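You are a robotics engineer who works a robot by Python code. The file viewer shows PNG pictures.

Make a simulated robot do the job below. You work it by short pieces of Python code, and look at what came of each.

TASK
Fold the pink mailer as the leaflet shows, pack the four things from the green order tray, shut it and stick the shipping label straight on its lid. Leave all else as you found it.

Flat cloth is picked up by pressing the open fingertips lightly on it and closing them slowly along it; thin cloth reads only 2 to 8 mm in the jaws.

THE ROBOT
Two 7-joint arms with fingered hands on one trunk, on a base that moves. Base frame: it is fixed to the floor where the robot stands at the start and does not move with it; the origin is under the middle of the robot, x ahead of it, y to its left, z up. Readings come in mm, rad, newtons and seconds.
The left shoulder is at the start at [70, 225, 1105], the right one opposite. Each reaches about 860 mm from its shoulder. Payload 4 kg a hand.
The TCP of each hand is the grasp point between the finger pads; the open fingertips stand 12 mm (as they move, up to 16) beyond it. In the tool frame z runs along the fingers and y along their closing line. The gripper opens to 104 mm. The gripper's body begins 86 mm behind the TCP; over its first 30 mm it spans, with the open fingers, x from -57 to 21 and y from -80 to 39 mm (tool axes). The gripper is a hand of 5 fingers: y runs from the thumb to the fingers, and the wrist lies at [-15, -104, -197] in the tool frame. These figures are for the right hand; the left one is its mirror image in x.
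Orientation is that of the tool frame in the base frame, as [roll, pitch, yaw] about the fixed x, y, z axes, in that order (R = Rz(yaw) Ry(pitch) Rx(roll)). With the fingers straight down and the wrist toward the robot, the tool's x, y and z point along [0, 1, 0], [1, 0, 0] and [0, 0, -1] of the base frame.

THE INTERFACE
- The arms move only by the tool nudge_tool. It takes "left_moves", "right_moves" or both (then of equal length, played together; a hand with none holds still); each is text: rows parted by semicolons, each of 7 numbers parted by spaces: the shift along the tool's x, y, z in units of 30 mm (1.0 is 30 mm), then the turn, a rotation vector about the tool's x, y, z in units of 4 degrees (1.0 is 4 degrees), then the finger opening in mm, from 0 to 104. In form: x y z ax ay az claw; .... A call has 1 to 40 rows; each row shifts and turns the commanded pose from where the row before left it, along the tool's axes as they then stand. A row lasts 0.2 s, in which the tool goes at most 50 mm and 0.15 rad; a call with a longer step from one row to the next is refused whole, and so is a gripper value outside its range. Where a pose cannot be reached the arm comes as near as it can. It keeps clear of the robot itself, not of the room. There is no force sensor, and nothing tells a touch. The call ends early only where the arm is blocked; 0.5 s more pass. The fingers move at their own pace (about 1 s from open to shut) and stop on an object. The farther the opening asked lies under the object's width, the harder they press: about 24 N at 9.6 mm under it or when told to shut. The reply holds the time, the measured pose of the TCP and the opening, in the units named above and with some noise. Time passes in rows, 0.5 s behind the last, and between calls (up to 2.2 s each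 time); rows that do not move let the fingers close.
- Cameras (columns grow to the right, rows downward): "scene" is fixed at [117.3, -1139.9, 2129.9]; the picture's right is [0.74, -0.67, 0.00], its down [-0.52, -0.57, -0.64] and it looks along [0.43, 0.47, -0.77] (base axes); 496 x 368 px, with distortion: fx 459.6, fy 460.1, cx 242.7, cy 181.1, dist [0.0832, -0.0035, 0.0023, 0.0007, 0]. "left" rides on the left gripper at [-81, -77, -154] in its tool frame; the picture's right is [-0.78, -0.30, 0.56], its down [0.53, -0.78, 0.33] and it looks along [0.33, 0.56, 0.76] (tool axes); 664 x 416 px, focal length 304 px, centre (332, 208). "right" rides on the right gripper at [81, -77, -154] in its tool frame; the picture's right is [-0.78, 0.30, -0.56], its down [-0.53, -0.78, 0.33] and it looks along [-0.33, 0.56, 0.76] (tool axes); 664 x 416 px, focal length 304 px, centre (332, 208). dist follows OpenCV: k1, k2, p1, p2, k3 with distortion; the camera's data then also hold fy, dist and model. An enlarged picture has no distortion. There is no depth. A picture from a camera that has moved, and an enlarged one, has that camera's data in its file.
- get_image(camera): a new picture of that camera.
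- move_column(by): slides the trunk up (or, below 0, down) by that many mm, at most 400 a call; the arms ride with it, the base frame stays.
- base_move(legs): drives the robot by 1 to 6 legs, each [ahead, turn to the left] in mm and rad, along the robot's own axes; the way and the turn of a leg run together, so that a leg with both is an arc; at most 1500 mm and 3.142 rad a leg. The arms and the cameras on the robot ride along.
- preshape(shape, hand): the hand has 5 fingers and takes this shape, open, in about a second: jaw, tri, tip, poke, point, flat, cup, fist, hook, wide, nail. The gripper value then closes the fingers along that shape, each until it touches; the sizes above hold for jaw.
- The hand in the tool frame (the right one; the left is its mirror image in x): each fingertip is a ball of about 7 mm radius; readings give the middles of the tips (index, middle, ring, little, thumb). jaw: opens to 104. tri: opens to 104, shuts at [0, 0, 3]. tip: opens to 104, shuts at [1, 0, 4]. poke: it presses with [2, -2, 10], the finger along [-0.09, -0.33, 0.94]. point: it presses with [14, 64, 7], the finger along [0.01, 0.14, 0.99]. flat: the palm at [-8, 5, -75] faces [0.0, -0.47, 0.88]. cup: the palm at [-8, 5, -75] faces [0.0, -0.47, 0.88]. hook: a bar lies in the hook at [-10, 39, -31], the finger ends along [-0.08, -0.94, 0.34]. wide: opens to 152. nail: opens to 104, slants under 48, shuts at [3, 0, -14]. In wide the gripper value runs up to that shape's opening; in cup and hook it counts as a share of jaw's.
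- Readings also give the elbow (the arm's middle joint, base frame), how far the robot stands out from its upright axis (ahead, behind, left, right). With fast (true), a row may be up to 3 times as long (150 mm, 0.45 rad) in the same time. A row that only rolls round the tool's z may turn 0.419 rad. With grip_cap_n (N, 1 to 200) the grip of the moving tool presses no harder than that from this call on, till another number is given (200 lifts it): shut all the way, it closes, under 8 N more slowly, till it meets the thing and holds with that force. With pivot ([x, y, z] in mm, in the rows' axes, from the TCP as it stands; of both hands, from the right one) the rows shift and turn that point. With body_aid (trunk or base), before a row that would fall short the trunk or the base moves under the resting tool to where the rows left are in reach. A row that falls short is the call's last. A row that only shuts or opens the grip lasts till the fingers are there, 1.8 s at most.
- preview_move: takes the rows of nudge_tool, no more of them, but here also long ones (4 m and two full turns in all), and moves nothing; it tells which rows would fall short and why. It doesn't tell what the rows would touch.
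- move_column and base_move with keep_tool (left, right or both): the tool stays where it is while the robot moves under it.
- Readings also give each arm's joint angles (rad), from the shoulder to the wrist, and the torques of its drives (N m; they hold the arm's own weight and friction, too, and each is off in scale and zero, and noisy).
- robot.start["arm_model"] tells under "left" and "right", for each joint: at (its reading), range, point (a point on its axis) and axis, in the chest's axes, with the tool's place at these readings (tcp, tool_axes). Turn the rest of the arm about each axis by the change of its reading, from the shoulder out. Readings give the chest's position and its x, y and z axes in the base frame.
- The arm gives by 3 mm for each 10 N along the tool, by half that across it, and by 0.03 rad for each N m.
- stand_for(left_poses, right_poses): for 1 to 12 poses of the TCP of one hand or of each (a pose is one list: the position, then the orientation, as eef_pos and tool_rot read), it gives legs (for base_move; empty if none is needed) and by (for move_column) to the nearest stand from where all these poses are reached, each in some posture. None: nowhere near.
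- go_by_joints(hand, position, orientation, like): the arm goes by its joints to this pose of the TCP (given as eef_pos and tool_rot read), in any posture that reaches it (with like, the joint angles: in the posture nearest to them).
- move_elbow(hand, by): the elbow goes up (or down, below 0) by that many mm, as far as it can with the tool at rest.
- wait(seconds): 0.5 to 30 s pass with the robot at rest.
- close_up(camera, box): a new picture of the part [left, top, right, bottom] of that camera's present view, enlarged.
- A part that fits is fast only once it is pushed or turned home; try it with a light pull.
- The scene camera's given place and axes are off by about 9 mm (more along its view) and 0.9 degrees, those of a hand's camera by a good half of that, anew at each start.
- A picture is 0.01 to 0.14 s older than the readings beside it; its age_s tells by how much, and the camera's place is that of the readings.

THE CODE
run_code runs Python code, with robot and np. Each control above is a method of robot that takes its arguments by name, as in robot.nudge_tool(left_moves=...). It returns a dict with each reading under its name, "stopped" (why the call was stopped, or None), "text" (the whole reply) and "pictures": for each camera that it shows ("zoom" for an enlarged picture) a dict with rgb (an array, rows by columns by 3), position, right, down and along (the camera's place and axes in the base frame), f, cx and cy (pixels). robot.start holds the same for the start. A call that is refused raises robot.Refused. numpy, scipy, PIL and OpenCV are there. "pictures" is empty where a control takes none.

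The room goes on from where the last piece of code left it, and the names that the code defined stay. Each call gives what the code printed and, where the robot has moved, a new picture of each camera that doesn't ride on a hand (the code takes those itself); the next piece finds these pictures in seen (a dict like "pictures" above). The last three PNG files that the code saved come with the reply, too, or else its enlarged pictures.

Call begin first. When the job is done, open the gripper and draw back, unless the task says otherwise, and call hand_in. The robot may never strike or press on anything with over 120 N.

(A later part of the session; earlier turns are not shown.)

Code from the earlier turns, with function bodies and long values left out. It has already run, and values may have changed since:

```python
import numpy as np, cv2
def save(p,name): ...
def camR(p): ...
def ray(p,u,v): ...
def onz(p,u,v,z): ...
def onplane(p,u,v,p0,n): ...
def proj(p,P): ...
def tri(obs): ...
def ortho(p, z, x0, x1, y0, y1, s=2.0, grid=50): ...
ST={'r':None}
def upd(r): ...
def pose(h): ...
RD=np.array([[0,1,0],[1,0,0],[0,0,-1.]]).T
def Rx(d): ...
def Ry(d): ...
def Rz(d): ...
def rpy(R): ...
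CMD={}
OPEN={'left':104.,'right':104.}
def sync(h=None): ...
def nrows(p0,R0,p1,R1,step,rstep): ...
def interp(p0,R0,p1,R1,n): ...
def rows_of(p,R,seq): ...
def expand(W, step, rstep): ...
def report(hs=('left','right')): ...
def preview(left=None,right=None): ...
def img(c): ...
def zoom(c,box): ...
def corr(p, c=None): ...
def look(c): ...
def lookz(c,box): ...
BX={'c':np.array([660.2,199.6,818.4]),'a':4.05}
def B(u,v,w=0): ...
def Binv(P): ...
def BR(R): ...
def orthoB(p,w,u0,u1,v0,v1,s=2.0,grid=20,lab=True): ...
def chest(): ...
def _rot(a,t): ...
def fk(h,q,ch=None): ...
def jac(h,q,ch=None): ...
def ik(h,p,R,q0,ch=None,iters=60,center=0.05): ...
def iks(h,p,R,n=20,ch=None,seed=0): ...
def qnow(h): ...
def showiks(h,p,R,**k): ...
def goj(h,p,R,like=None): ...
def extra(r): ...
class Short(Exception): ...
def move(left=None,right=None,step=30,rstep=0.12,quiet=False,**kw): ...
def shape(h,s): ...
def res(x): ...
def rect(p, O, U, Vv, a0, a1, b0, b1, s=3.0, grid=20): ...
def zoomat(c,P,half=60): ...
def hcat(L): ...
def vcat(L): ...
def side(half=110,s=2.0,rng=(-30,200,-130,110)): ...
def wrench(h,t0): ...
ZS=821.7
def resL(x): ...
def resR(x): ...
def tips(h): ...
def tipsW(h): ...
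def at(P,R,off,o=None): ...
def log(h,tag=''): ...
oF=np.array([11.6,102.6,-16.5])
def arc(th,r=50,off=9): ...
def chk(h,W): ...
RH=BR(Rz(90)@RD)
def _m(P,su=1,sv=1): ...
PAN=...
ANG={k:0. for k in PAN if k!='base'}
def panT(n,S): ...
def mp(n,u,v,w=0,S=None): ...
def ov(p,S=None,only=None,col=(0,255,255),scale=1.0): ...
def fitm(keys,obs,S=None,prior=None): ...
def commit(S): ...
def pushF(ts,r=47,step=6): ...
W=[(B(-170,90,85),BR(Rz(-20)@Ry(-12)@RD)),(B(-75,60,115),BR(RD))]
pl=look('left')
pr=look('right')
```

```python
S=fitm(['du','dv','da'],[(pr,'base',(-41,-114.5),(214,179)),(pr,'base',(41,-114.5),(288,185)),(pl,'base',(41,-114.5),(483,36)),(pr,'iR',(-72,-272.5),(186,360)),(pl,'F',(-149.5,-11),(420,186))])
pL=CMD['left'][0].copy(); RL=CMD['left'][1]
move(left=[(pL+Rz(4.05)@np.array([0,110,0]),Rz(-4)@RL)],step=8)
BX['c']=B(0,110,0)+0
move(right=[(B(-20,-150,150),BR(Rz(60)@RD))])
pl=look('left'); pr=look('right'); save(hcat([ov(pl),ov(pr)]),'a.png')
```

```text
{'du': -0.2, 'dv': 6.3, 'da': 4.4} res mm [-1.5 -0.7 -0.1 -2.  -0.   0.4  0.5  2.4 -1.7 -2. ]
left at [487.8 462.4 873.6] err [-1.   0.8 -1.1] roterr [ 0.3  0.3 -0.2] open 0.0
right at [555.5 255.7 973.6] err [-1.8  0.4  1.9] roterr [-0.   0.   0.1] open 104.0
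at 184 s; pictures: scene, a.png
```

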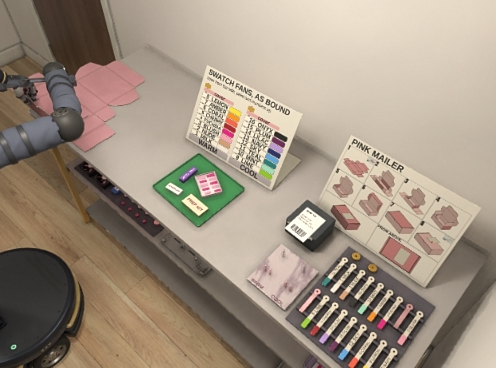

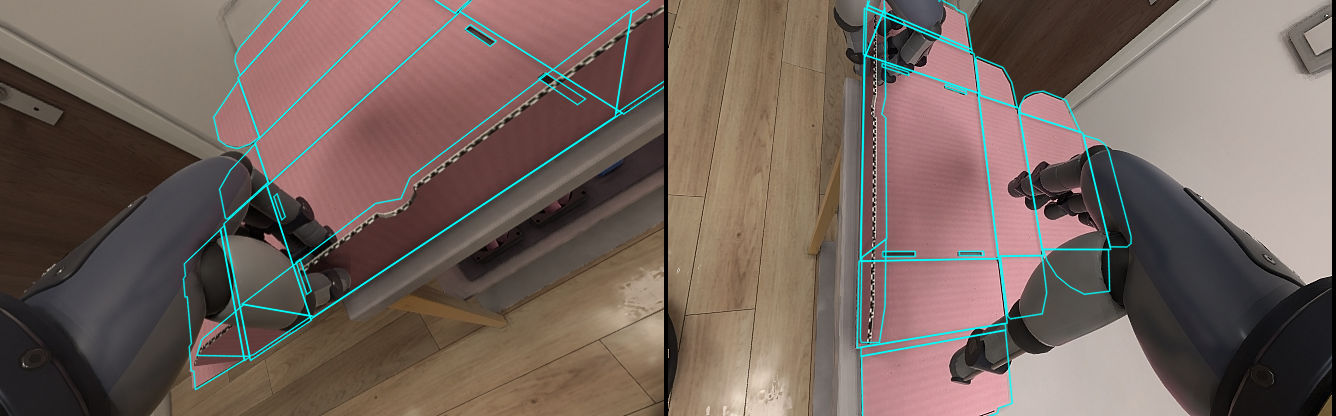

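```python
move(left=[(None,None,40),None,None],quiet=True)
p=CMD['left'][0]; move(left=[(p+[0,0,70],None,40)],step=12)
lib9=r'''
KN=[(11,33,-75),(-9,35,-75),(-27,31,-76),(-44,23,-80)]
def handcaps(shape,o=104,fing=None):
    # right hand, tool frame: list of (a,b,r,name)
    C=[]
    for k in KN: C.append(((-15+(k[0]+15)*0.45,-52,-112),k,13,'palm'))
    C.append(((-15,-58,-136),(-15,-104,-197),37,'wrist'))
    C.append(((81,-77,-154),(88,-89,-170),22,'cam')); C.append(((70,-85,-170),(10,-75,-160),12,'bracket'))
    def chain(P,rs,n):
        for i in range(len(P)-1): C.append((P[i],P[i+1],rs[i],n+str(i)))
    curl=lambda i,x:[KN[i],(x,30,-27),(x,2,-28),(x,-8,-54)]
    if shape=='jaw':
        h=o/2+7.5; t=o/104.
        for i,x in enumerate((6,-11,-28,-43)):
            zt=(3,4,0,-16)[i]; chain([KN[i],(x,28+24*t,-32+zt/2),(x,13+44*t,-8+zt*.8),(x,h,zt)],[9,8.5,7.5],'f%d_'%i)
        chain([(5,-33,-88),(3,-28-15*t,-45),(0,-20-33*t,-14),(0,-h,2)],[15,9,8],'th')
    elif shape=='point':
        chain([KN[0],(13,57,-35),(14,65,-12),(14.5,62.5,0)],[9,8.5,7.5],'f0_')
        for i,x in ((1,-9),(2,-25),(3,-38)): chain(curl(i,x),[9,8.5,7.5],'f%d_'%i)
        chain([(5,-22,-90),(12,-10,-50),(17,18,-27),(18,32,-27)],[15,9,8],'th')
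    elif shape=='poke':
        chain([KN[0],(5,21,-28),(2,12,-6),(0.3,4.4,4.5)],[9,8.5,7.5],'f0_')
        for i,x in ((1,-9),(2,-25),(3,-38)): chain(curl(i,x),[9,8.5,7.5],'f%d_'%i)
        chain([(5,-33,-88),(5,-43,-47),(8,-17,-22),(11,2,-38)],[15,9,8],'th')
    elif shape=='flat':
        for i,t in enumerate([(12,96.5,-24),(-11.5,103,-17),(-32,95,-22),(-55,75,-34)]):
            k=np.array(KN[i],float);t=np.array(t); chain([k,k+(t-k)*.5,k+(t-k)*.8,t],[9,8.5,7.5],'f%d_'%i)
        chain([(8,-22,-90),(25,10,-65),(35,40,-52),(40,57,-46)],[15,9,8],'th')
    elif shape=='tip':
        h=o/2+7.5; t=o/104.
        chain([KN[0],(4,26+22*t,-30),(2,13+42*t,-7),(0,h,3)],[9,8.5,7.5],'f0_')
        for i,x in ((1,-9),(2,-25),(3,-38)): chain(curl(i,x),[9,8.5,7.5],'f%d_'%i)
        chain([(5,-33,-88),(3,-28-15*t,-45),(0,-20-33*t,-14),(0,-h,2)],[15,9,8],'th')
    return C
def handpts(h,p,R,shape,o=104):
    P=[];r=[];N=[]
    for a,b,rad,n in handcaps(shape,o):
        a=np.array(a,float);b=np.array(b,float); k=max(2,int(np.linalg.norm(b-a)/8)+1)
        for x in np.linspace(a,b,k): P.append(x);r.append(rad);N.append(n)
    P=np.array(P)
    if h=='left': P[:,0]*=-1
    return p+P@R.T,np.array(r),np.array(N)
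def polydist(P2,poly):
    poly=np.array(poly,float); d=np.full(len(P2),1e9); ins=np.zeros(len(P2),bool)
    for i in range(len(poly)):
        a,b=poly[i],poly[(i+1)%len(poly)]; t=np.clip((P2-a)@(b-a)/((b-a)@(b-a)),0,1)
        d=np.minimum(d,np.linalg.norm(P2-a-t[:,None]*(b-a),axis=1))
        c=((a[1]>P2[:,1])!=(b[1]>P2[:,1]))&(P2[:,0]<(b[0]-a[0])*(P2[:,1]-a[1])/(b[1]-a[1]+1e-12)+a[0]); ins^=c
    return np.where(ins,0,d)
TAB={'o':np.array([470.,490.]),'a':4.05}
def tabdist(P):
    Q=(P[:,:2]-TAB['o'])@Rz(TAB['a'])[:2,:2]; dz=np.maximum(P[:,2]-(ZS-2),(ZS-40)-P[:,2])
    D=np.stack([-Q[:,0],Q[:,1],dz],1); return np.linalg.norm(np.maximum(D,0),axis=1)+np.minimum(D.max(1),0)
def clear(h,p,R,shape,o=104,S=None,thr=12):
    P,r,N=handpts(h,np.array(p,float),R,shape,o); S={**ANG,**(S or {})}; out=[]
    for n in list(PAN)+['table']:
        if n=='table': d=tabdist(P)-r
        else:
            Rm,t=panT(n,S); Q=(P-t)@Rm; d=np.hypot(polydist(Q[:,:2],PAN[n][3]),Q[:,2]+1)-r-1
        best={}
        for i in np.where(d<thr)[0]:
            if N[i] not in best or d[i]<best[N[i]]: best[N[i]]=d[i]
        for k in sorted(best,key=best.get)[:3]: out.append((best[k],'%s/%s:%.0f'%(n,k,best[k])))
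    return ' '.join(s for _,s in sorted(out)[:8])
def hh(a,b):
    Pa,ra,Na=handpts('left',*a); Pb,rb,Nb=handpts('right',*b)
    D=np.linalg.norm(Pa[:,None]-Pb[None],axis=2)-ra[:,None]-rb[None]; i,j=np.unravel_index(D.argmin(),D.shape); return '%s-%s:%.0f'%(Na[i],Nb[j],D[i,j])
def chestat(u,v,z=1214,head=None):
    p=B(u,v,0); p[2]=z; return p,Rz(BX['a'] if head is None else head)
def chk(h,W,ch=None,q=None,verbose=True):
    q=qnow(h) if q is None else q; mm=9
    for w in W:
        q,e,m,P=ik(h,np.array(w[0]),w[1],q,ch); mm=min(mm,m if e<2 else -e)
        if verbose: print('  ',q.round(2).tolist(),'e %.1f m %.2f'%(e,m),'elbowB',Binv(P[3]).round(0))
    return mm
'''
open('lib9.py','w').write(lib9); exec(lib9)
pl=look('left'); pr=look('right'); save(hcat([ov(pl),ov(pr)]),'a.png')
save(orthoB(pl,-2,-150,100,-100,200,3,20),'b.png')
```

```text
left at [488.1 461.8 944.5] err [-0.7  0.2 -0.2] roterr [ 0.5  0.1 -0. ] open 40.8
at 188 s; pictures: scene, a.png, b.png
```

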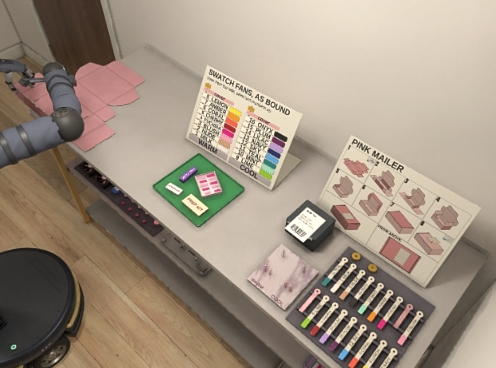

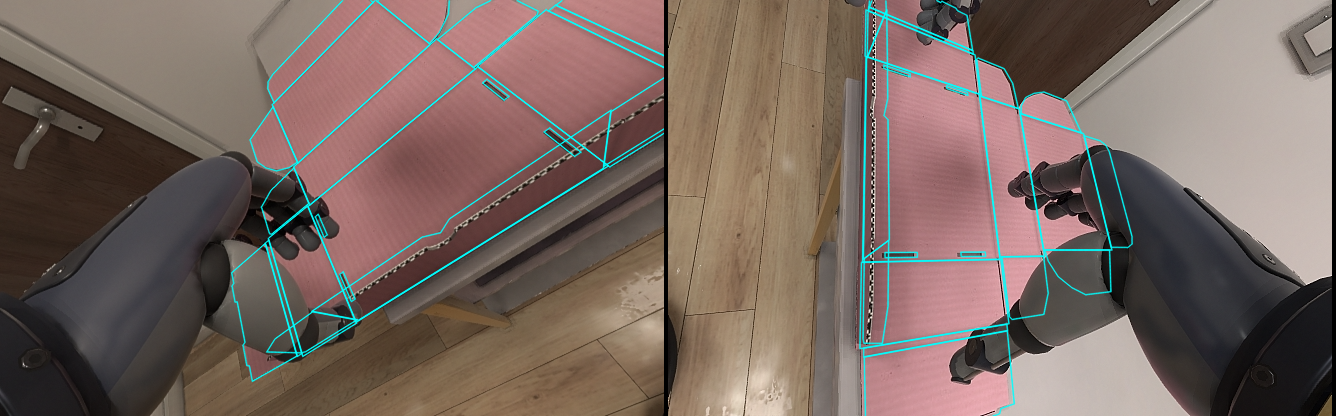

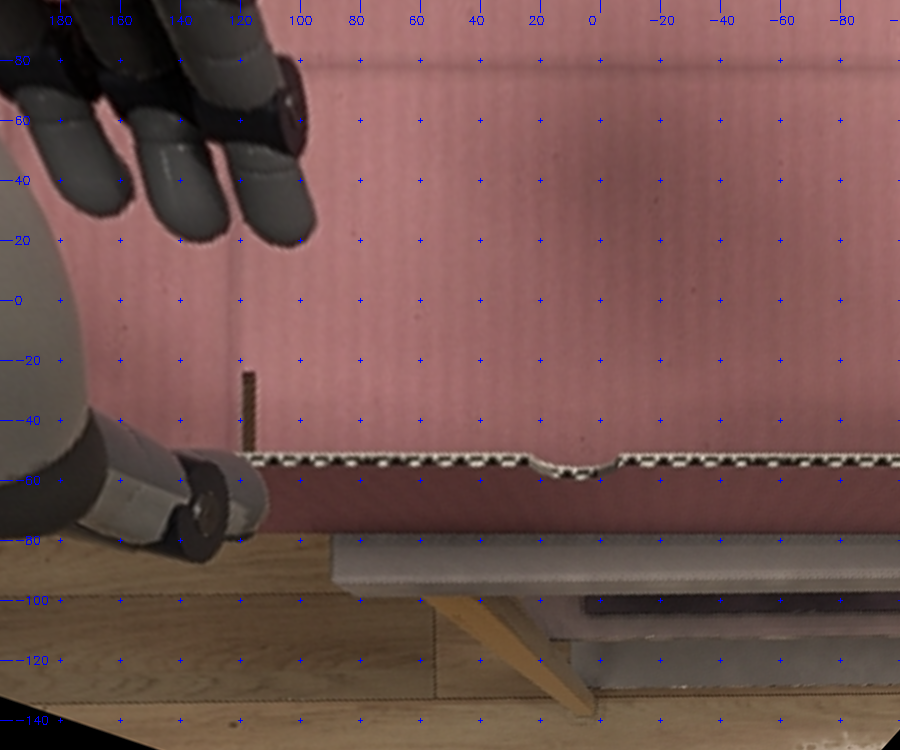

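```python
BX['c']=B(0,1.5,0); ANG['F']=88.; TAB['o']=B(-94,88)[:2]
def OR(yaw,pitch=0,rho=0,sig=0): return BR(Rx(sig)@Ry(rho)@Rz(yaw)@Ry(pitch)@RD)
oPL=np.array([-14.3,62,-0.3]); oPR=np.array([14.6,62.5,0])
def arcK(th,v,r=52,off=9.5):
    t=np.radians(th); return B(77+r*np.cos(t)+off*np.sin(t),v,-1+r*np.sin(t)-off*np.cos(t))
ch=chestat(-480,60)
path=[(-8,104,(-100,-70,0)),(0,103,(-100,-70,0)),(15,100,(-100,-65,0)),(30,95,(-105,-55,0)),(50,90,(-108,-45,0)),(70,90,(-110,-35,5)),(90,90,(-110,-25,10)),(110,90,(-110,-20,15)),(135,90,(-110,-15,10))]
W=[]
for th,v,o in path:
    w=at(arcK(th,v),OR(*o),oPL); W.append(w); print(th,clear('left',w[0],w[1],'point',S={'K':max(th,0)}))
showiks('left',W[0][0],W[0][1],ch=ch)
chk('left',W,ch)
```

```text
-8 eKL/f0_0:-1 eKL/f0_1:-0 K/f0_1:0 K/f0_2:1 eKL/f0_2:2 table/f0_2:5 K/f0_0:12
0 eKL/f0_0:-8 eKL/f0_1:-7 K/f0_1:-7 K/f0_2:-6 eKL/f0_2:-3 table/f0_2:4 wL/palm:6 wL/f2_0:9
15 eKL/f0_0:-8 eKL/f0_1:-8 K/f0_1:-7 K/f0_2:-6 eKL/palm:-3 table/f0_2:3 K/f0_0:5 lid/f0_1:8
30 eKL/f0_0:-10 eKL/f0_1:-9 K/f0_1:-8 K/f0_2:-6 K/f0_0:-3 wL/f0_0:-0 wL/f0_1:0 eKL/palm:1
50 K/f0_0:-6 wL/f0_0:-6 K/f0_1:-6 wL/f0_1:-5 eKL/f0_0:-5 lid/f0_1:-5 eKL/f0_1:-4 K/f0_2:-4
70 K/f0_1:-1 K/f0_2:-0 lid/f0_1:1 wL/f0_1:2 wL/f0_0:2 lid/f0_0:2 K/f0_0:3 lid/f0_2:4
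90 K/f0_2:0 K/f0_1:3 lid/f0_1:6 lid/f0_2:7 wL/f0_1:11 eKL/th2:12
110 K/f0_2:0 K/f0_1:7 lid/f0_1:11 lid/f0_2:12
135 K/f0_2:0 K/f0_1:10
   [0.88, 0.11, -0.36, 0.03, 2.11, -1.93, -2.15] e 157.9 m 0.00 elbowB [-144.  313.  199.]
   [0.89, 0.11, -0.27, 0.03, 2.02, -1.93, -2.15] e 155.5 m 0.00 elbowB [-143.  316.  200.]
   [0.92, 0.11, -0.26, 0.03, 1.93, -1.88, -2.14] e 132.4 m 0.00 elbowB [-136.  316.  210.]
   [1.0, 0.1, -0.36, 0.03, 1.82, -1.86, -2.13] e 113.6 m 0.00 elbowB [-122.  311.  232.]
   [1.08, 0.08, -0.47, 0.03, 1.75, -1.81, -2.11] e 84.9 m 0.00 elbowB [-111.  302.  252.]
   [1.13, 0.06, -0.6, 0.03, 1.73, -1.8, -2.01] e 60.6 m 0.00 elbowB [-104.  294.  267.]
   [1.18, 0.04, -0.75, 0.03, 1.75, -1.78, -1.92] e 33.1 m 0.00 elbowB [-100.  284.  279.]
   [1.18, 0.02, -0.87, 0.03, 1.81, -1.79, -1.85] e 19.7 m 0.00 elbowB [-100.  277.  279.]
   [1.65, -0.4, -1.12, 0.03, 1.59, -1.97, -2.75] e 692.7 m 0.00 elbowB [-115.  140.  425.]
at 188 s; pictures: none, as the robot has not moved
```

```python
path=[(-12,104,54,(-95,-80,0)),(0,103,54,(-95,-80,0)),(15,100,54,(-98,-75,0)),(30,96,55,(-103,-65,0)),(50,90,56,(-108,-50,0)),(70,82,55,(-110,-35,8)),(90,75,53,(-110,-25,14)),(110,72,51,(-110,-20,18)),(135,70,49,(-110,-15,15))]
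WL=[at(arcK(th,v,r),OR(*o),oPL) for th,v,r,o in path]
for (th,*_),w in zip(path,WL): print(th,clear('left',w[0],w[1],'point',S={'K':max(th,0)}))
oM=np.array([-11,59,4.])
WR=[(B(10,45,100),OR(10),50),(B(10,45,5),OR(10),50),(B(10,45,100),OR(10),50),at(B(-120,75,80),OR(0,-25),oM),at(B(-87,75,12),OR(0,-25),oM)]
print(clear('right',WR[1][0],WR[1][1],'jaw',50,S={'K':90})); print(clear('right',WR[4][0],WR[4][1],'jaw',104,S={'K':137}))
print([hh((w[0],w[1],'point'),(WR[1][0],WR[1][1],'jaw',50)) for w in WL[:7]], [hh((w[0],w[1],'point'),(WR[4][0],WR[4][1],'jaw',104)) for w in WL[4:]])
qL0=np.array([0.9,0.5,-0.9,1.5,0.9,-1.0,0.2]); qR0=np.array([1.3,0.5,-1.4,1.8,0.8,-1.3,1.0])
for (u,v,hd) in [(-380,380,-45),(-300,450,-50),(-250,500,-60),(-420,300,-35),(-330,520,-50),(-200,600,-65)]:
    for z in (950,1050,1150):
        ch=chestat(u,v,z,4+hd)
        print(u,v,hd,z,'L %.2f'%chk('left',WL[::-1],ch,qL0,False),'R %.2f'%chk('right',WR,ch,qR0,False))
```

```text
-12 table/f0_2:5 K/f0_1:6 eKL/f0_1:6 K/f0_2:7 eKL/f0_2:7 eKL/f0_0:9
0 K/f0_1:-5 K/f0_2:-4 eKL/f0_1:-4 eKL/f0_2:-2 eKL/f0_0:-2 table/f0_2:4 lid/f0_1:9 lid/f0_2:10
15 K/f0_1:-5 eKL/f0_1:-4 K/f0_2:-4 eKL/f0_0:-3 eKL/f0_2:0 table/f0_2:3 lid/f0_1:7 K/f0_0:8
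30 K/f0_1:-5 eKL/f0_0:-5 eKL/f0_1:-5 K/f0_2:-4 K/f0_0:2 lid/f0_1:2 wL/f0_0:2 wL/f0_1:3
50 K/f0_1:-5 wL/f0_0:-4 lid/f0_1:-4 wL/f0_1:-4 K/f0_2:-4 K/f0_0:-3 eKL/f0_0:-2 eKL/f0_1:-2
70 K/f0_1:-1 K/f0_2:0 lid/f0_1:1 lid/f0_2:3 lid/f0_0:3 wL/f0_0:4 wL/f0_1:5 K/f0_0:6
90 K/f0_2:0 K/f0_1:4 lid/f0_1:6 lid/f0_2:7
110 K/f0_2:0 K/f0_1:8
135 K/f0_2:0 K/f0_1:10
base/f1_2:-6 base/f0_2:-6 base/th2:-5 table/f1_2:-4 table/f0_2:-4 table/th2:-3 K/f3_0:11 K/f3_1:11
F/f1_2:0 F/f0_2:1 F/f2_2:2 table/f1_2:7 base/f1_2:8 table/f0_2:8 base/f0_2:9 table/f2_2:10
['f0_2-f0_1:86', 'f0_2-f0_1:85', 'f0_2-f0_1:82', 'f0_2-f0_0:75', 'f0_2-f0_0:62', 'f0_2-f0_0:46', 'f0_2-f0_0:27'] ['f0_2-f0_2:193', 'f0_2-f1_2:179', 'f0_2-f1_2:162', 'f0_2-f1_2:144', 'f0_2-f1_2:123']
-380 380 -45 950 L 0.50 R -148.97
-380 380 -45 1050 L 0.46 R -187.67
-380 380 -45 1150 L 0.44 R -60.42
-300 450 -50 950 L 0.47 R -84.24
-300 450 -50 1050 L 0.40 R -111.52
-300 450 -50 1150 L 0.36 R -2.09
-250 500 -60 950 L 0.40 R 0.11
-250 500 -60 1050 L 0.36 R 0.09
-250 500 -60 1150 L 0.31 R 0.19
-420 300 -35 950 L 0.53 R -221.30
-420 300 -35 1050 L 0.52 R -276.92
-420 300 -35 1150 L -3.14 R -121.34
-330 520 -50 950 L 0.44 R 0.14
-330 520 -50 1050 L 0.37 R 0.12
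-330 520 -50 1150 L 0.35 R 0.22
-200 600 -65 950 L 0.50 R 0.48
-200 600 -65 1050 L 0.60 R 0.48
-200 600 -65 1150 L 0.19 R 0.57
at 188 s; pictures: none, as the robot has not moved
```

```python
move(right=[(B(-130,-420,220),OR(30))])
move(left=[(B(-120,200,240),OR(50,-20))]); a=look('left')
move(left=[(B(-220,300,240),OR(100,-15))]); b=look('left')
save(hcat([a['rgb'],b['rgb']]),'a.png')
save(hcat([ortho(a,0,-800,1400,200,2200,0.3,200),ortho(b,0,-800,1400,200,2200,0.3,200)]),'b.png')
```

```text
right at [ 462.6  -16.  1043.3] err [-0.6  3.2  1.6] roterr [-0.1 -0.   0.1] open 104.0
left at [ 438.6  598.  1065.4] err [ 1.7 -2.3  3.7] roterr [ 0.1  0.  -0.2] open 40.8
NOTE: left hand out of reach, approached as far as the arm can: row 7 (row 7: joint 3, 6 at its end (1 is at the shoulder); short by 9.0 mm and 0.052 rad)
STOPPED: None
left at [ 354.2  677.9 1062.3] err [ 23.  -16.4   0.6] roterr [ 0.9  0.  -9.1] open 40.8
Traceback (most recent call last):
  File "code41", line 4, in <module>
    move(left=[(B(-220,300,240),OR(100,-15))]); b=look('left')
    ~~~~^^^^^^^^^^^^^^^^^^^^^^^^^^^^^^^^^^^^^^
Short
at 194 s; pictures: scene
```

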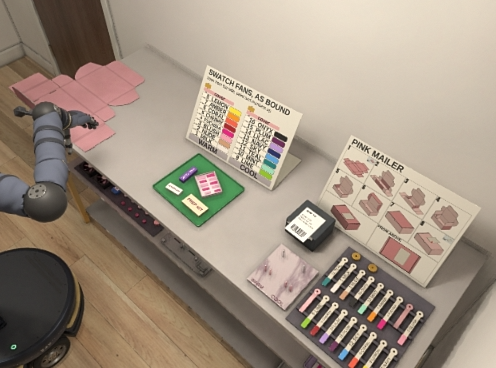

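```python
b=look('left')
save(hcat([a['rgb'],b['rgb']]),'a.png')
save(hcat([ortho(a,0,-800,1400,200,2200,0.3,200),ortho(b,0,-800,1400,200,2200,0.3,200)]),'b.png')
```

```text
at 194 s; pictures: a.png, b.png
```

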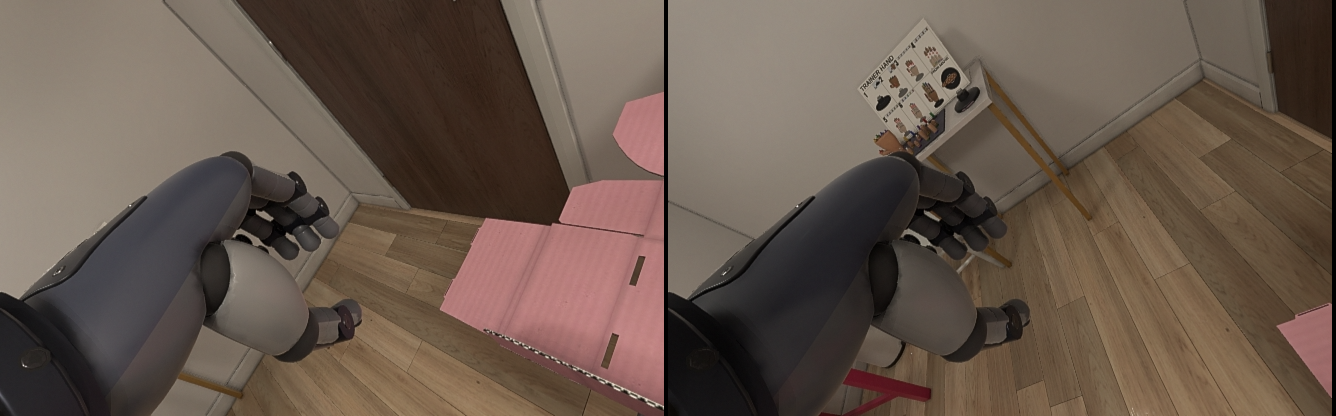

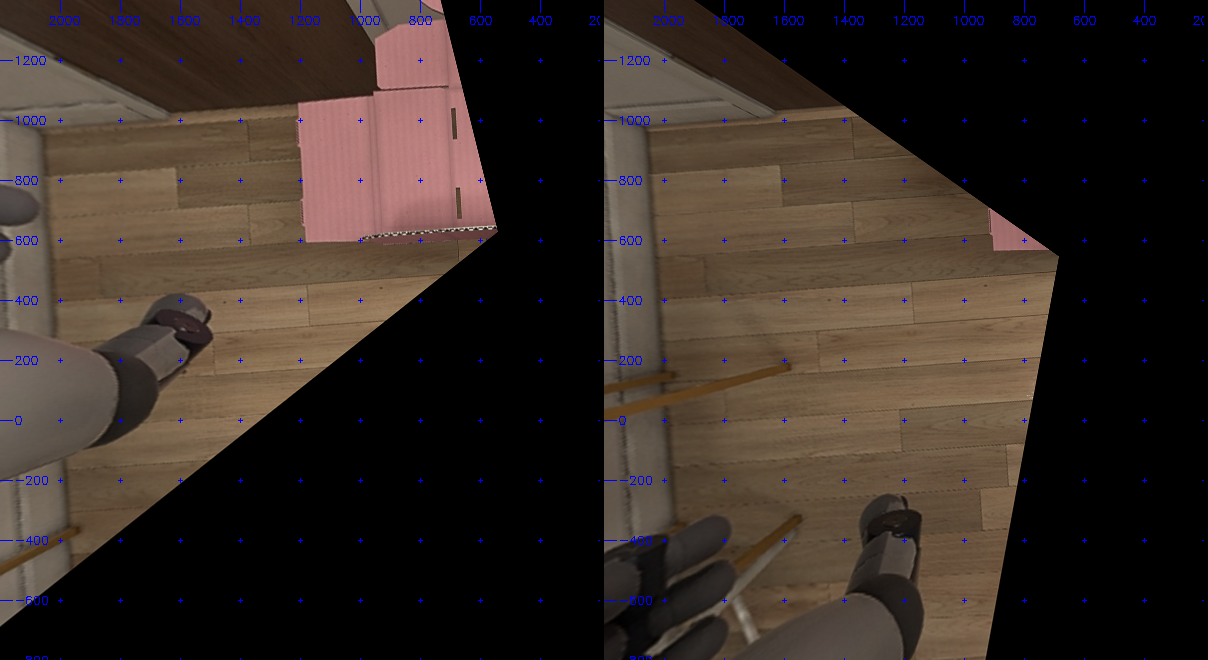

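```python
lib10=r'''
def rb():
    x,y,h=ST['r']['robot x, y, heading']; return np.array([x,y,0.]),np.degrees(h)
def RB(x,y,z):
    o,h=rb(); return o+Rz(h)@np.array([x,y,z],float)
def RBR(yaw,pitch=0): return Rz(rb()[1]+yaw)@Ry(pitch)@RD
def drive(xy,head,back=False):
    o,h=rb(); d=np.array(xy[:2])-o[:2]; L=float(np.linalg.norm(d)); a=np.degrees(np.arctan2(d[1],d[0]))
    if back: a+=180; L=-L
    w=lambda x:float(np.radians((x+180)%360-180))
    r=upd(robot.base_move(legs=[[0,w(a-h)],[L,0],[0,w(head-a)]])); extra(r); sync(); print(r['stopped'],r['robot x, y, heading'],r['stands out']); return r
def column(by):
    r=upd(robot.move_column(by=by)); extra(r); sync(); print('chest',r['chest position'])
'''
open('lib10.py','w').write(lib10); exec(lib10)
move(left=[(B(-130,100,250),OR(30)),(RB(450,230,1080),RBR(-15))],right=[(RB(450,-230,1060),RBR(15)),(RB(450,-230,1080),RBR(15))])
print(qnow('left'),qnow('right'),ST['r']['stands out'])
drive(B(-290,530),4-54)
```

```text
left at [ 426.2  414.4 1080.1] err [-3.  -2.6  0.1] roterr [ 0.3 -0.2 -0.2] open 40.8
right at [ 463.1  -42.1 1081.1] err [-1.5 -0.5  1.1] roterr [0.1 0.  0. ] open 104.0
[ 2.2  1.2 -2.1  2.3  1.3 -1.1  0.9] [ 1.9  1.3 -1.7  2.3  1.3 -1.2  0.9] [527.0, 270.0, 600.0, 600.0]
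None [255.3, 933.6, -0.885] [527.0, 270.0, 600.0, 600.0]
at 211 s; pictures: scene
```

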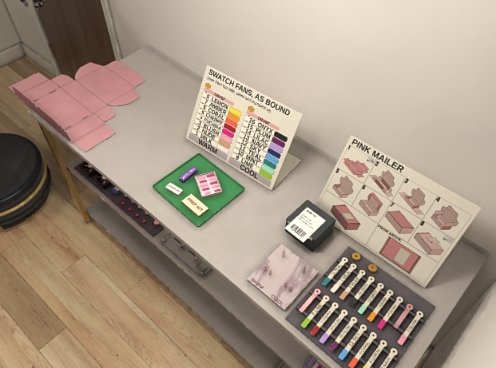

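```python
column(-100)
shape('left','point'); OPEN['left']=0
move(left=[(B(120,330,130),OR(-85,-10))],right=[(B(-60,40,160),OR(-15),50)])
pl=look('left'); pr=look('right'); save(hcat([ov(pl),ov(pr)]),'a.png')
WR=[(B(10,45,100),OR(-10),50),(B(10,45,5),OR(-10),50),(B(10,45,100),OR(-10),50),at(B(-120,75,80),OR(-10,-25),oM),at(B(-87,75,12),OR(-10,-25),oM)]
pre=[at(B(140,260,40),OR(-90,-45),oPL),at(B(135,230,-30),OR(-95,-78),oPL),at(B(130,150,-25),OR(-95,-80),oPL)]
chk('left',pre+WL); chk('right',WR)
print(preview(left=pre+WL)); print(preview(right=WR))
```

```text
chest [258.5, 930.0, 1105.7]
left point 0.0 [[-14.2, 66.4, -1.4], [10.1, -7.0, -54.9], [24.8, -9.9, -59.5], [37.2, -10.4, -60.8], [-18.5, 32.9, -28.3]]
NOTE: left hand out of reach, approached as far as the arm can: row 5 (row 5: joint 4 at its end (1 is at the shoulder); short by 5.0 mm and 0.017 rad)
STOPPED: None
left at [673.4 741.8 952.6] err [ 4.5 -2.3  0.9] roterr [0.7 0.3 1.3] open 0.0
right at [506.1 445.  981.2] err [-0.1  0.9 -0.5] roterr [0.1 0.  0.1] open 52.9
Traceback (most recent call last):
  File "code44", line 4, in <module>
    move(left=[(B(120,330,130),OR(-85,-10))],right=[(B(-60,40,160),OR(-15),50)])
    ~~~~^^^^^^^^^^^^^^^^^^^^^^^^^^^^^^^^^^^^^^^^^^^^^^^^^^^^^^^^^^^^^^^^^^^^^^^^
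Short
at 216 s; pictures: scene
```

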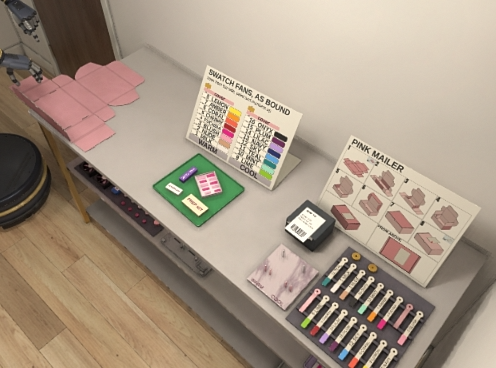

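```python
pl=look('left'); pr=look('right'); save(hcat([ov(pl),ov(pr)]),'a.png')
WR=[(B(10,45,100),OR(-10),50),(B(10,45,5),OR(-10),50),(B(10,45,100),OR(-10),50),at(B(-120,75,80),OR(-10,-25),oM),at(B(-87,75,12),OR(-10,-25),oM)]
pre=[at(B(150,220,60),OR(-95,-35),oPL),at(B(145,225,-30),OR(-95,-70),oPL),at(B(130,150,-25),OR(-95,-80),oPL)]
for w in pre: print(clear('left',w[0],w[1],'point',thr=25))
chk('left',pre+WL); chk('right',WR)
print(preview(left=pre+WL)); print(preview(right=WR))
```

```text
eKL/f0_1:10 eKL/f0_2:11 eKL/f0_0:13
   [0.75, 1.38, -1.25, 2.16, -0.39, -0.1, 1.59] e 0.0 m 0.35 elbowB [239. 756. 229.]
   [-0.15, 0.28, 0.03, 1.49, -0.7, 0.91, 1.02] e 0.0 m 0.69 elbowB [  4. 692. -33.]
   [0.1, 0.22, -0.19, 1.18, -0.42, 1.0, 0.71] e 0.0 m 0.62 elbowB [ 28. 614. -36.]
   [0.23, 0.22, -0.35, 1.06, -0.27, 0.96, 0.61] e 0.0 m 0.62 elbowB [ 52. 579. -27.]
   [0.24, 0.27, -0.42, 1.1, -0.17, 0.92, 0.57] e 0.0 m 0.67 elbowB [ 65. 586. -23.]
   [0.25, 0.38, -0.49, 1.23, -0.17, 0.78, 0.66] e 0.0 m 0.78 elbowB [ 91. 605. -13.]
   [0.33, 0.56, -0.63, 1.41, -0.21, 0.57, 0.87] e 0.0 m 0.96 elbowB [141. 626.  18.]
   [0.62, 0.81, -0.98, 1.6, -0.29, 0.32, 1.22] e 0.0 m 0.92 elbowB [215. 631.  95.]
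   [1.11, 0.91, -1.51, 1.68, -0.31, 0.2, 1.64] e 0.0 m 0.84 elbowB [260. 602. 186.]
   [1.43, 0.85, -1.84, 1.69, -0.32, 0.19, 1.92] e 0.0 m 0.72 elbowB [269. 569. 245.]
   [1.52, 0.8, -1.95, 1.69, -0.32, 0.21, 2.03] e 0.0 m 0.62 elbowB [268. 551. 264.]
   [1.71, 0.7, -2.16, 1.72, -0.29, 0.14, 2.1] e 0.0 m 0.40 elbowB [259. 519. 308.]
   [1.54, 0.64, -1.48, 1.73, 1.33, -1.03, 0.38] e 0.0 m 0.78 elbowB [-404.   22.  276.]
   [1.28, 0.62, -1.42, 1.7, 1.12, -0.96, 0.36] e 0.0 m 0.81 elbowB [-406.   32.  205.]
   [1.44, 0.62, -1.35, 1.73, 1.27, -1.12, 0.35] e 0.0 m 0.78 elbowB [-402.   24.  251.]
   [0.91, 1.45, -1.26, 2.41, 0.74, -0.37, 0.58] e 0.0 m 0.10 elbowB [-655.  122.  253.]
   [0.73, 1.25, -1.25, 2.27, 0.39, -0.38, 0.76] e 0.0 m 0.24 elbowB [-619.  103.  198.]
every row is in reach
left fingertips at the last pose, as now bent (base frame): [[613.0, 482.0, 861.0], [668.0, 553.0, 885.0], [684.0, 553.0, 885.0], [696.0, 551.0, 886.0], [625.0, 519.0, 876.0]]
every row is in reach
right fingertips at the last pose, as now bent (base frame): [[455.0, 497.0, 822.0], [453.0, 480.0, 823.0], [451.0, 464.0, 827.0], [446.0, 449.0, 836.0], [394.0, 498.0, 795.0]]
at 216 s; pictures: scene, a.png
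```

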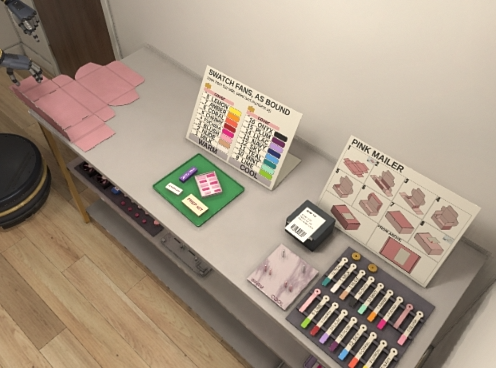

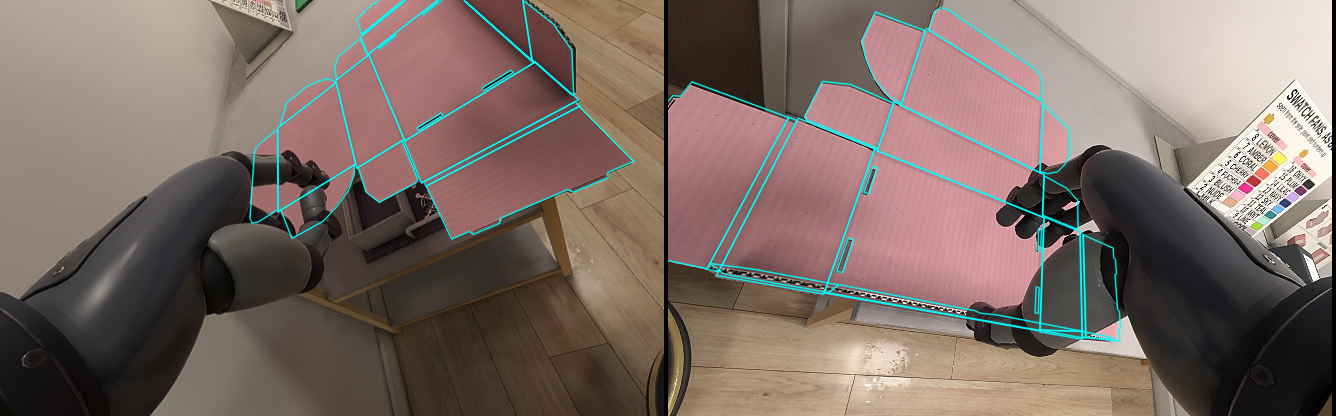

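```python
lib11=r'''
def sweep(h,W,shape,Ss=None,thr=15,skip=(),start=True):
    W=list(W); Ss=list(Ss) if Ss else [{}]*len(W); o=OPEN[h]
    if start: W=[(CMD[h][0],CMD[h][1],o)]+W; Ss=[Ss[0]]+Ss
    for i in range(len(W)-1):
        a,b=W[i],W[i+1]; oa=a[2] if len(a)>2 and a[2] is not None else o; ob=b[2] if len(b)>2 and b[2] is not None else oa; o=ob
        n=nrows(np.array(a[0]),a[1],np.array(b[0]),b[1],12,0.08); best={}
        for k,(p,R) in enumerate(interp(np.array(a[0]),a[1],np.array(b[0]),b[1],n)):
            t=(k+1)/n; S={**ANG}
            for key in set(Ss[i])|set(Ss[i+1]): S[key]=Ss[i].get(key,ANG.get(key,0))*(1-t)+Ss[i+1].get(key,ANG.get(key,0))*t
            P,r,N=handpts(h,p,R,shape,oa+(ob-oa)*t)
            for nme in list(PAN)+['table']:
                if nme=='table': d=tabdist(P)-r
                else:
                    Rm,tt=panT(nme,S); Q=(P-tt)@Rm; d=np.hypot(polydist(Q[:,:2],PAN[nme][3]),Q[:,2]+1)-r-1
                for j in np.where(d<thr)[0]:
                    if any(N[j].startswith(s) for s in skip): continue
                    kk=nme+'/'+N[j]; best[kk]=min(best.get(kk,99),d[j])
        print(i,' '.join('%s:%.0f'%(k,v) for k,v in sorted(best.items(),key=lambda x:x[1])[:9]))
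'''
open('lib11.py','w').write(lib11); exec(lib11)
sweep('left',pre+WL,'point',[{}]*3+[{'K':max(p_[0],0)} for p_ in path],thr=25,skip=('f0',))
```

```text
0 
1 
2 
3 eKL/palm:22
4 eKL/palm:11 wL/palm:20 eKL/f1_0:20 wL/f2_0:21 wL/f1_0:23 wL/f3_0:25
5 eKL/palm:8 eKL/f1_0:20 wL/palm:21 eKL/th2:22 wL/f1_0:24 wL/f2_0:24
6 eKL/palm:4 wL/palm:15 eKL/th2:17 wL/f1_0:19 K/th2:21 table/f3_0:21 table/f3_1:21 eKL/f1_0:21 table/f2_0:24
7 wL/palm:3 eKL/palm:4 eKL/th2:11 K/th2:14 wL/f1_0:14 eKL/th1:20 wL/th2:20 table/f3_0:20 table/f3_1:21
8 wL/palm:2 eKL/th2:9 K/th2:10 eKL/th1:15 wL/th2:15 lid/th2:15 eKL/palm:17 K/th1:18 wL/f1_0:20
9 K/th2:10 eKL/th2:10 eKL/th1:15 lid/th2:15 wL/th2:15 K/th1:16 wL/palm:18 wL/th1:24 lid/th1:24
10 K/th2:15 eKL/th2:16 eKL/th1:16 K/th1:16 lid/th2:19 wL/th2:20
11 eKL/th1:18 K/th1:18 K/th2:18 eKL/th2:19
at 216 s; pictures: none, as the robot has not moved
```

```python
move(right=[WR[0],(B(10,45,20),OR(-10),50)]); move(right=[(B(10,45,4),OR(-10),50)],step=4)
move(left=pre,step=20); print(qnow('left'), Binv(tipsW('left')[0]))
move(left=[WL[0]],step=8); print(Binv(tipsW('left')[0]))
pl=look('left'); pr=look('right'); save(hcat([ov(pl),ov(pr)]),'a.png')
```

```text
right at [574.7 453.7 840.1] err [-1.   0.5 -1.6] roterr [ 0.1  0.1 -0.3] open 49.6
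right at [576.7 452.8 835. ] err [ 1.  -0.4  9.3] roterr [-0.2 -0.2 -0.3] open 50.0
left at [704.3 576.5 735.3] err [ 0.3  1.4 -0.3] roterr [ 0.2 -0.2 -0.2] open 0.0
[ 0.1  0.2 -0.1  1.2 -0.5  1.   0.8] [129.2 150.9 -25.9]
left at [705.3 529.3 738.4] err [ 0.8  0.3 -0.7] roterr [ 0.2 -0.3 -0.2] open 0.0
[127.4 103.8 -22.8]
at 227 s; pictures: scene, a.png
```

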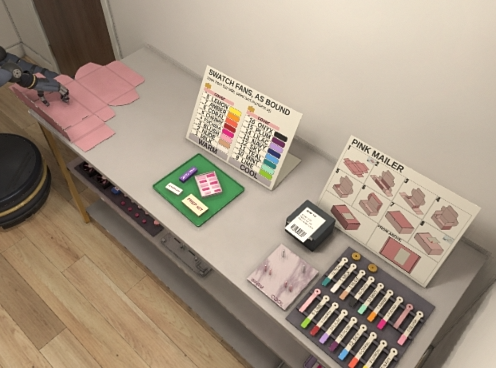

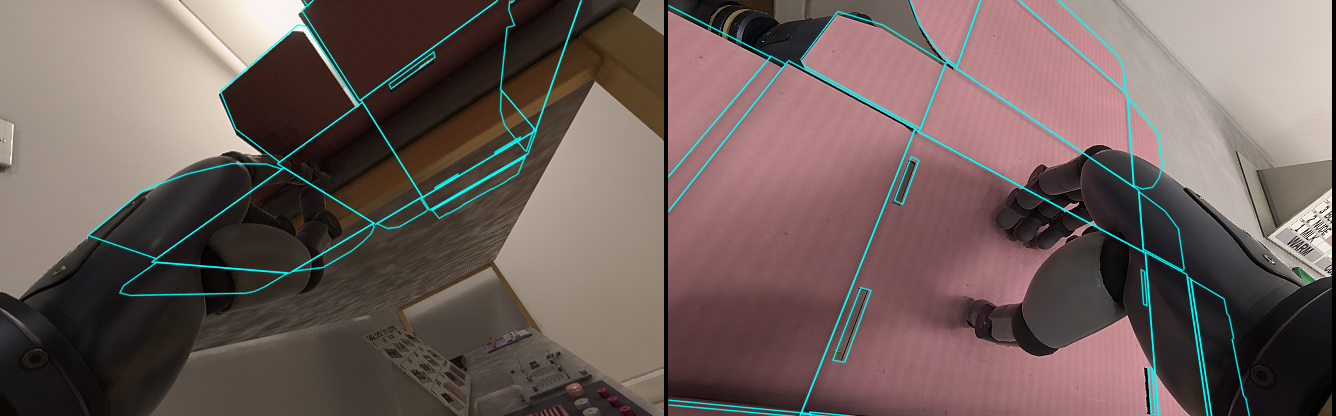

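```python
move(right=[(B(10,45,6),OR(-10),50)],step=4,quiet=True)
move(left=WL[1:4],step=6,rstep=0.05); log('right'); print(Binv(tipsW('left')[0]),tips('left')[0])
a=look('right')
move(left=WL[4:5],step=6,rstep=0.05); log('right'); print(Binv(tipsW('left')[0]),tips('left')[0])
pl=look('left'); pr=look('right'); save(vcat([hcat([ov(a,{'K':30}),ov(pr,{'K':50})]),ov(pl,{'K':50})]),'a.png')
```

```text
left at [711.8 535.9 783.7] err [1.4 1.7 0. ] roterr [ 0.1 -0.4 -0.3] open 95.8
 right err [ 1.4 -1.1  8.8] rot [-0.2 -0.6 -0.4] tq [6.87, -1.07, 1.37, 0.57, 0.29, -0.78, -0.29] open 48.6
[131.7  97.7  17.2] [-13.   61.   -0.3]
left at [708.  541.5 808.7] err [ 0.9  2.2 -1.1] roterr [-0.1  0.1 -0.1] open 0.1
 right err [ 1.9 -0.3  6.9] rot [-0.1 -0.1 -0.2] tq [7.36, 0.02, 1.92, 0.58, 0.08, -0.42, -0.18] open 50.3
[121.4  91.2  36.4] [-13.9  63.9  -0.5]
at 231 s; pictures: scene, a.png
```

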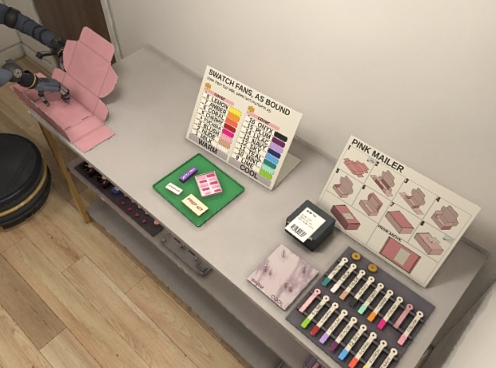

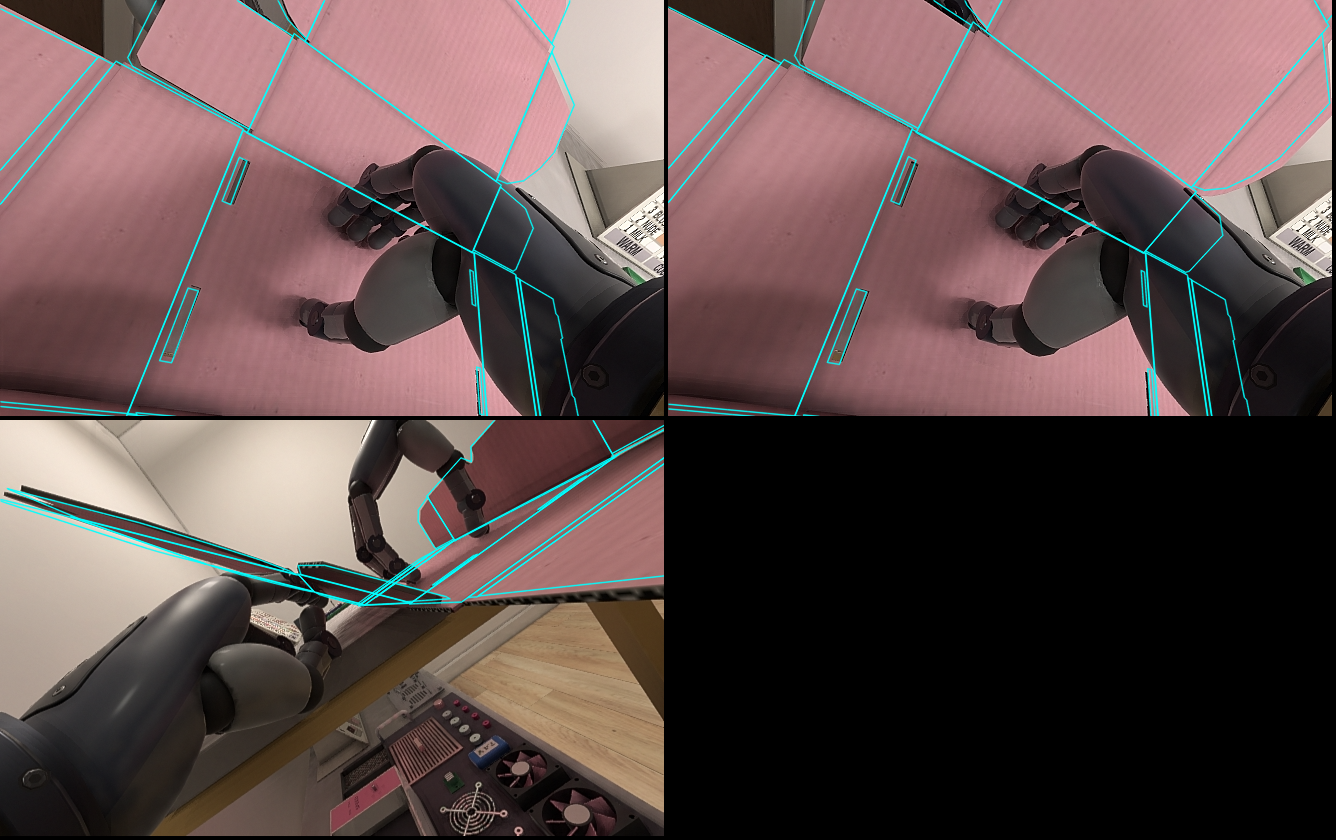

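```python
move(left=WL[5:7],step=6,rstep=0.05); log('right'); print(Binv(tipsW('left')[0]),tips('left')[0])
a=look('left')
move(left=[WL[5],at(arcK(45,92,58),OR(-108,-40,5),oPL)],step=8,rstep=0.06)
pl=look('left'); pr=look('right'); save(vcat([hcat([ov(a,{'K':90}),ov(pl,{'K':55})]),ov(pr,{'K':55})]),'a.png')
```

```text
left at [675.7 539.4 841.6] err [2.9 2.6 1.5] roterr [0.2 0.2 0.2] open 96.1
 right err [ 1.3 -1.5  6.8] rot [-0.2  0.2 -0.2] tq [7.67, -1.31, 2.12, 0.98, 0.28, -0.12, -0.06] open 50.7
[90.8 77.1 53.1] [-13.3  61.8  -0.3]
left at [709.7 549.8 811.6] err [-0.   1.1 -1. ] roterr [-0.1 -0.2 -0.2] open 96.1
at 236 s; pictures: scene, a.png
```

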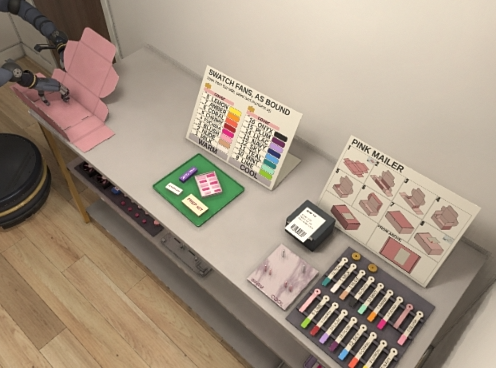

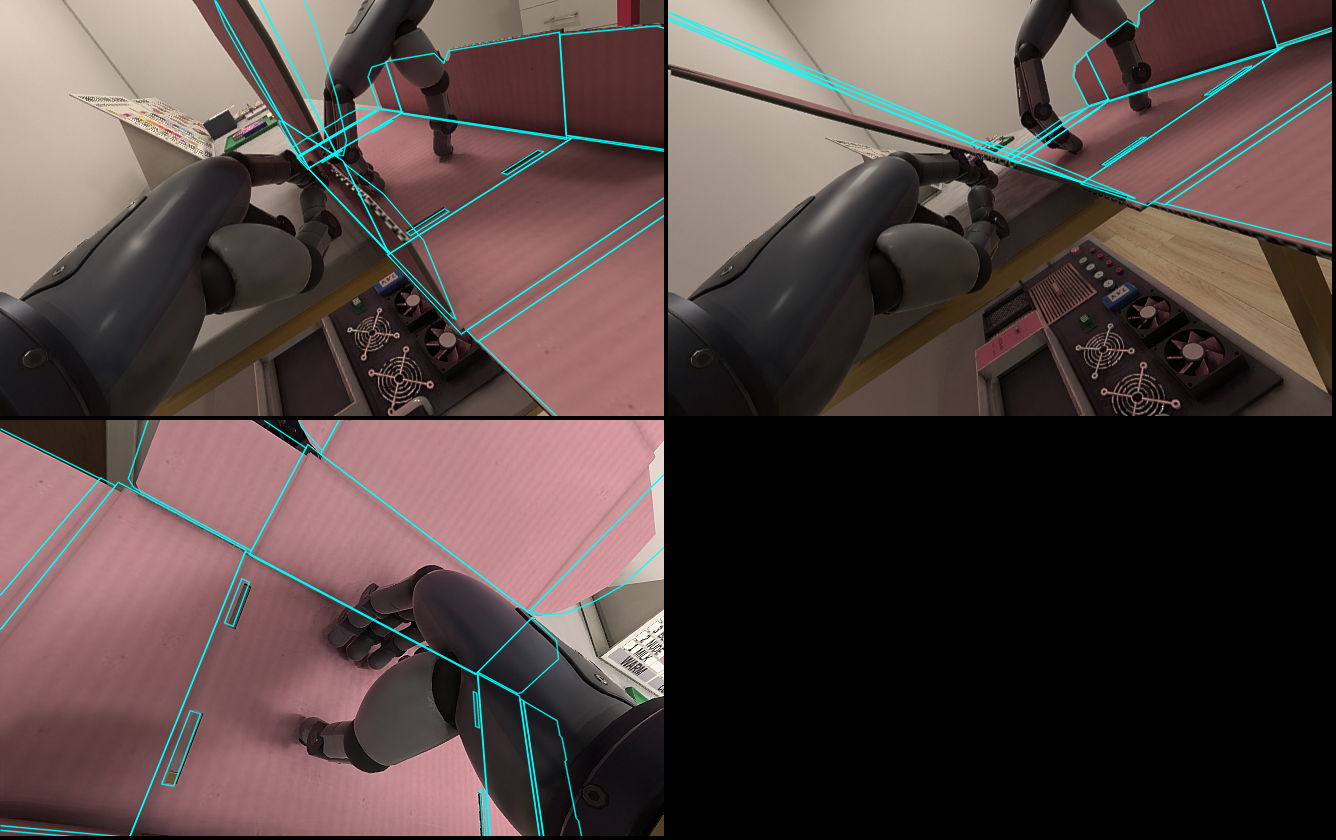

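```python
move(left=[at(arcK(36,96,58),OR(-106,-45,3),oPL)],step=8,rstep=0.06)
move(right=[(B(10,45,30),OR(-10),50),(B(0,45,110),OR(-10),50)],step=15)
Wr=[at(B(-70,75,110),OR(-10,-15),oM,104),at(B(-105,75,70),OR(-10,-25),oM),at(B(-100,75,13),OR(-10,-25),oM)]
sweep('right',Wr,'jaw',[{'K':45}]*3); print(preview(right=Wr))
move(right=Wr,step=15); print(Binv(tipsW('right')))
pl=look('left'); pr=look('right'); save(hcat([ov(pl,{'K':45}),ov(pr,{'K':45})]),'a.png')
```

```text
left at [714.1 550.7 803. ] err [0.9 0.3 1.2] roterr [ 0.  -0.3 -0.5] open 96.1
right at [565.7 452.3 931.8] err [-0.1 -0.3  0.1] roterr [-0.   0.1 -0.3] open 48.3
0 
1 F/f0_2:8 F/f1_2:9
2 table/f1_2:9 table/f0_2:9 F/f0_2:11 F/f1_2:13 table/f2_2:14
every row is in reach
right fingertips at the last pose, as now bent (base frame): [[442.0, 496.0, 823.0], [440.0, 479.0, 823.0], [437.0, 463.0, 827.0], [431.0, 448.0, 838.0], [382.0, 497.0, 796.0]]
right at [410.6 493.6 814.1] err [-0.1 -0.4  0.7] roterr [-0.1  0.2  0.1] open 101.9
[[ -97.6   93.3   13.7]
 [-100.2   75.    12.7]
 [-103.4   59.3   17.2]
 [-116.3   45.    33.7]
 [-204.5  103.8  -35.1]]
at 243 s; pictures: scene, a.png
```

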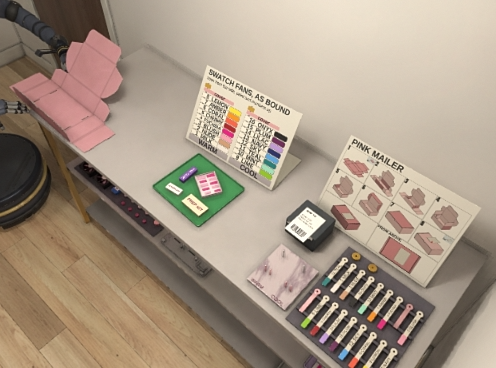

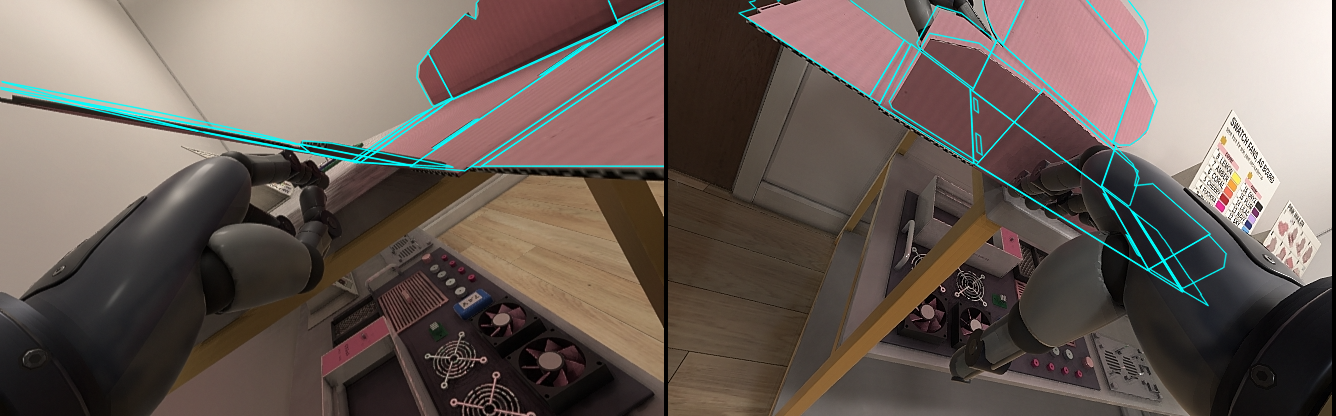

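```python
move(right=[at(B(-87,64,12),OR(0,-25),oM)],step=5); print(Binv(tipsW('right')))
path2=[(50,88,60,(-108,-45,3)),(70,80,57,(-110,-35,8)),(85,75,54,(-110,-27,12)),(100,73,52,(-110,-22,16))]
WL2=[at(arcK(th,v,r),OR(*o),oPL) for th,v,r,o in path2]
move(left=WL2,step=5,rstep=0.05); log('right'); print(Binv(tipsW('left')[0]))
pl=look('left'); pr=look('right'); save(hcat([ov(pl,{'K':96}),ov(pr,{'K':96})]),'a.png')
```

```text
right at [421.9 473.1 812.4] err [-0.2 -1.1  0. ] roterr [-0.1  0.2 -0.3] open 101.9
[[ -88.    81.3   12. ]
 [ -87.5   62.9   11. ]
 [ -88.    46.9   15.5]
 [ -98.3   30.6   31.9]
 [-195.1   73.9  -36.8]]
left at [665.1 535.8 841.4] err [ 1.4  0.3 -0.5] roterr [-0.2  0.   0.4] open 96.1
 right err [-1.8 -2.1 -0.8] rot [ 0.  -0.1 -0.5] tq [7.94, 0.15, 6.52, 2.71, 0.0, 1.49, -0.08] open 101.0
[81.2 72.7 49.4]
at 248 s; pictures: scene, a.png
```

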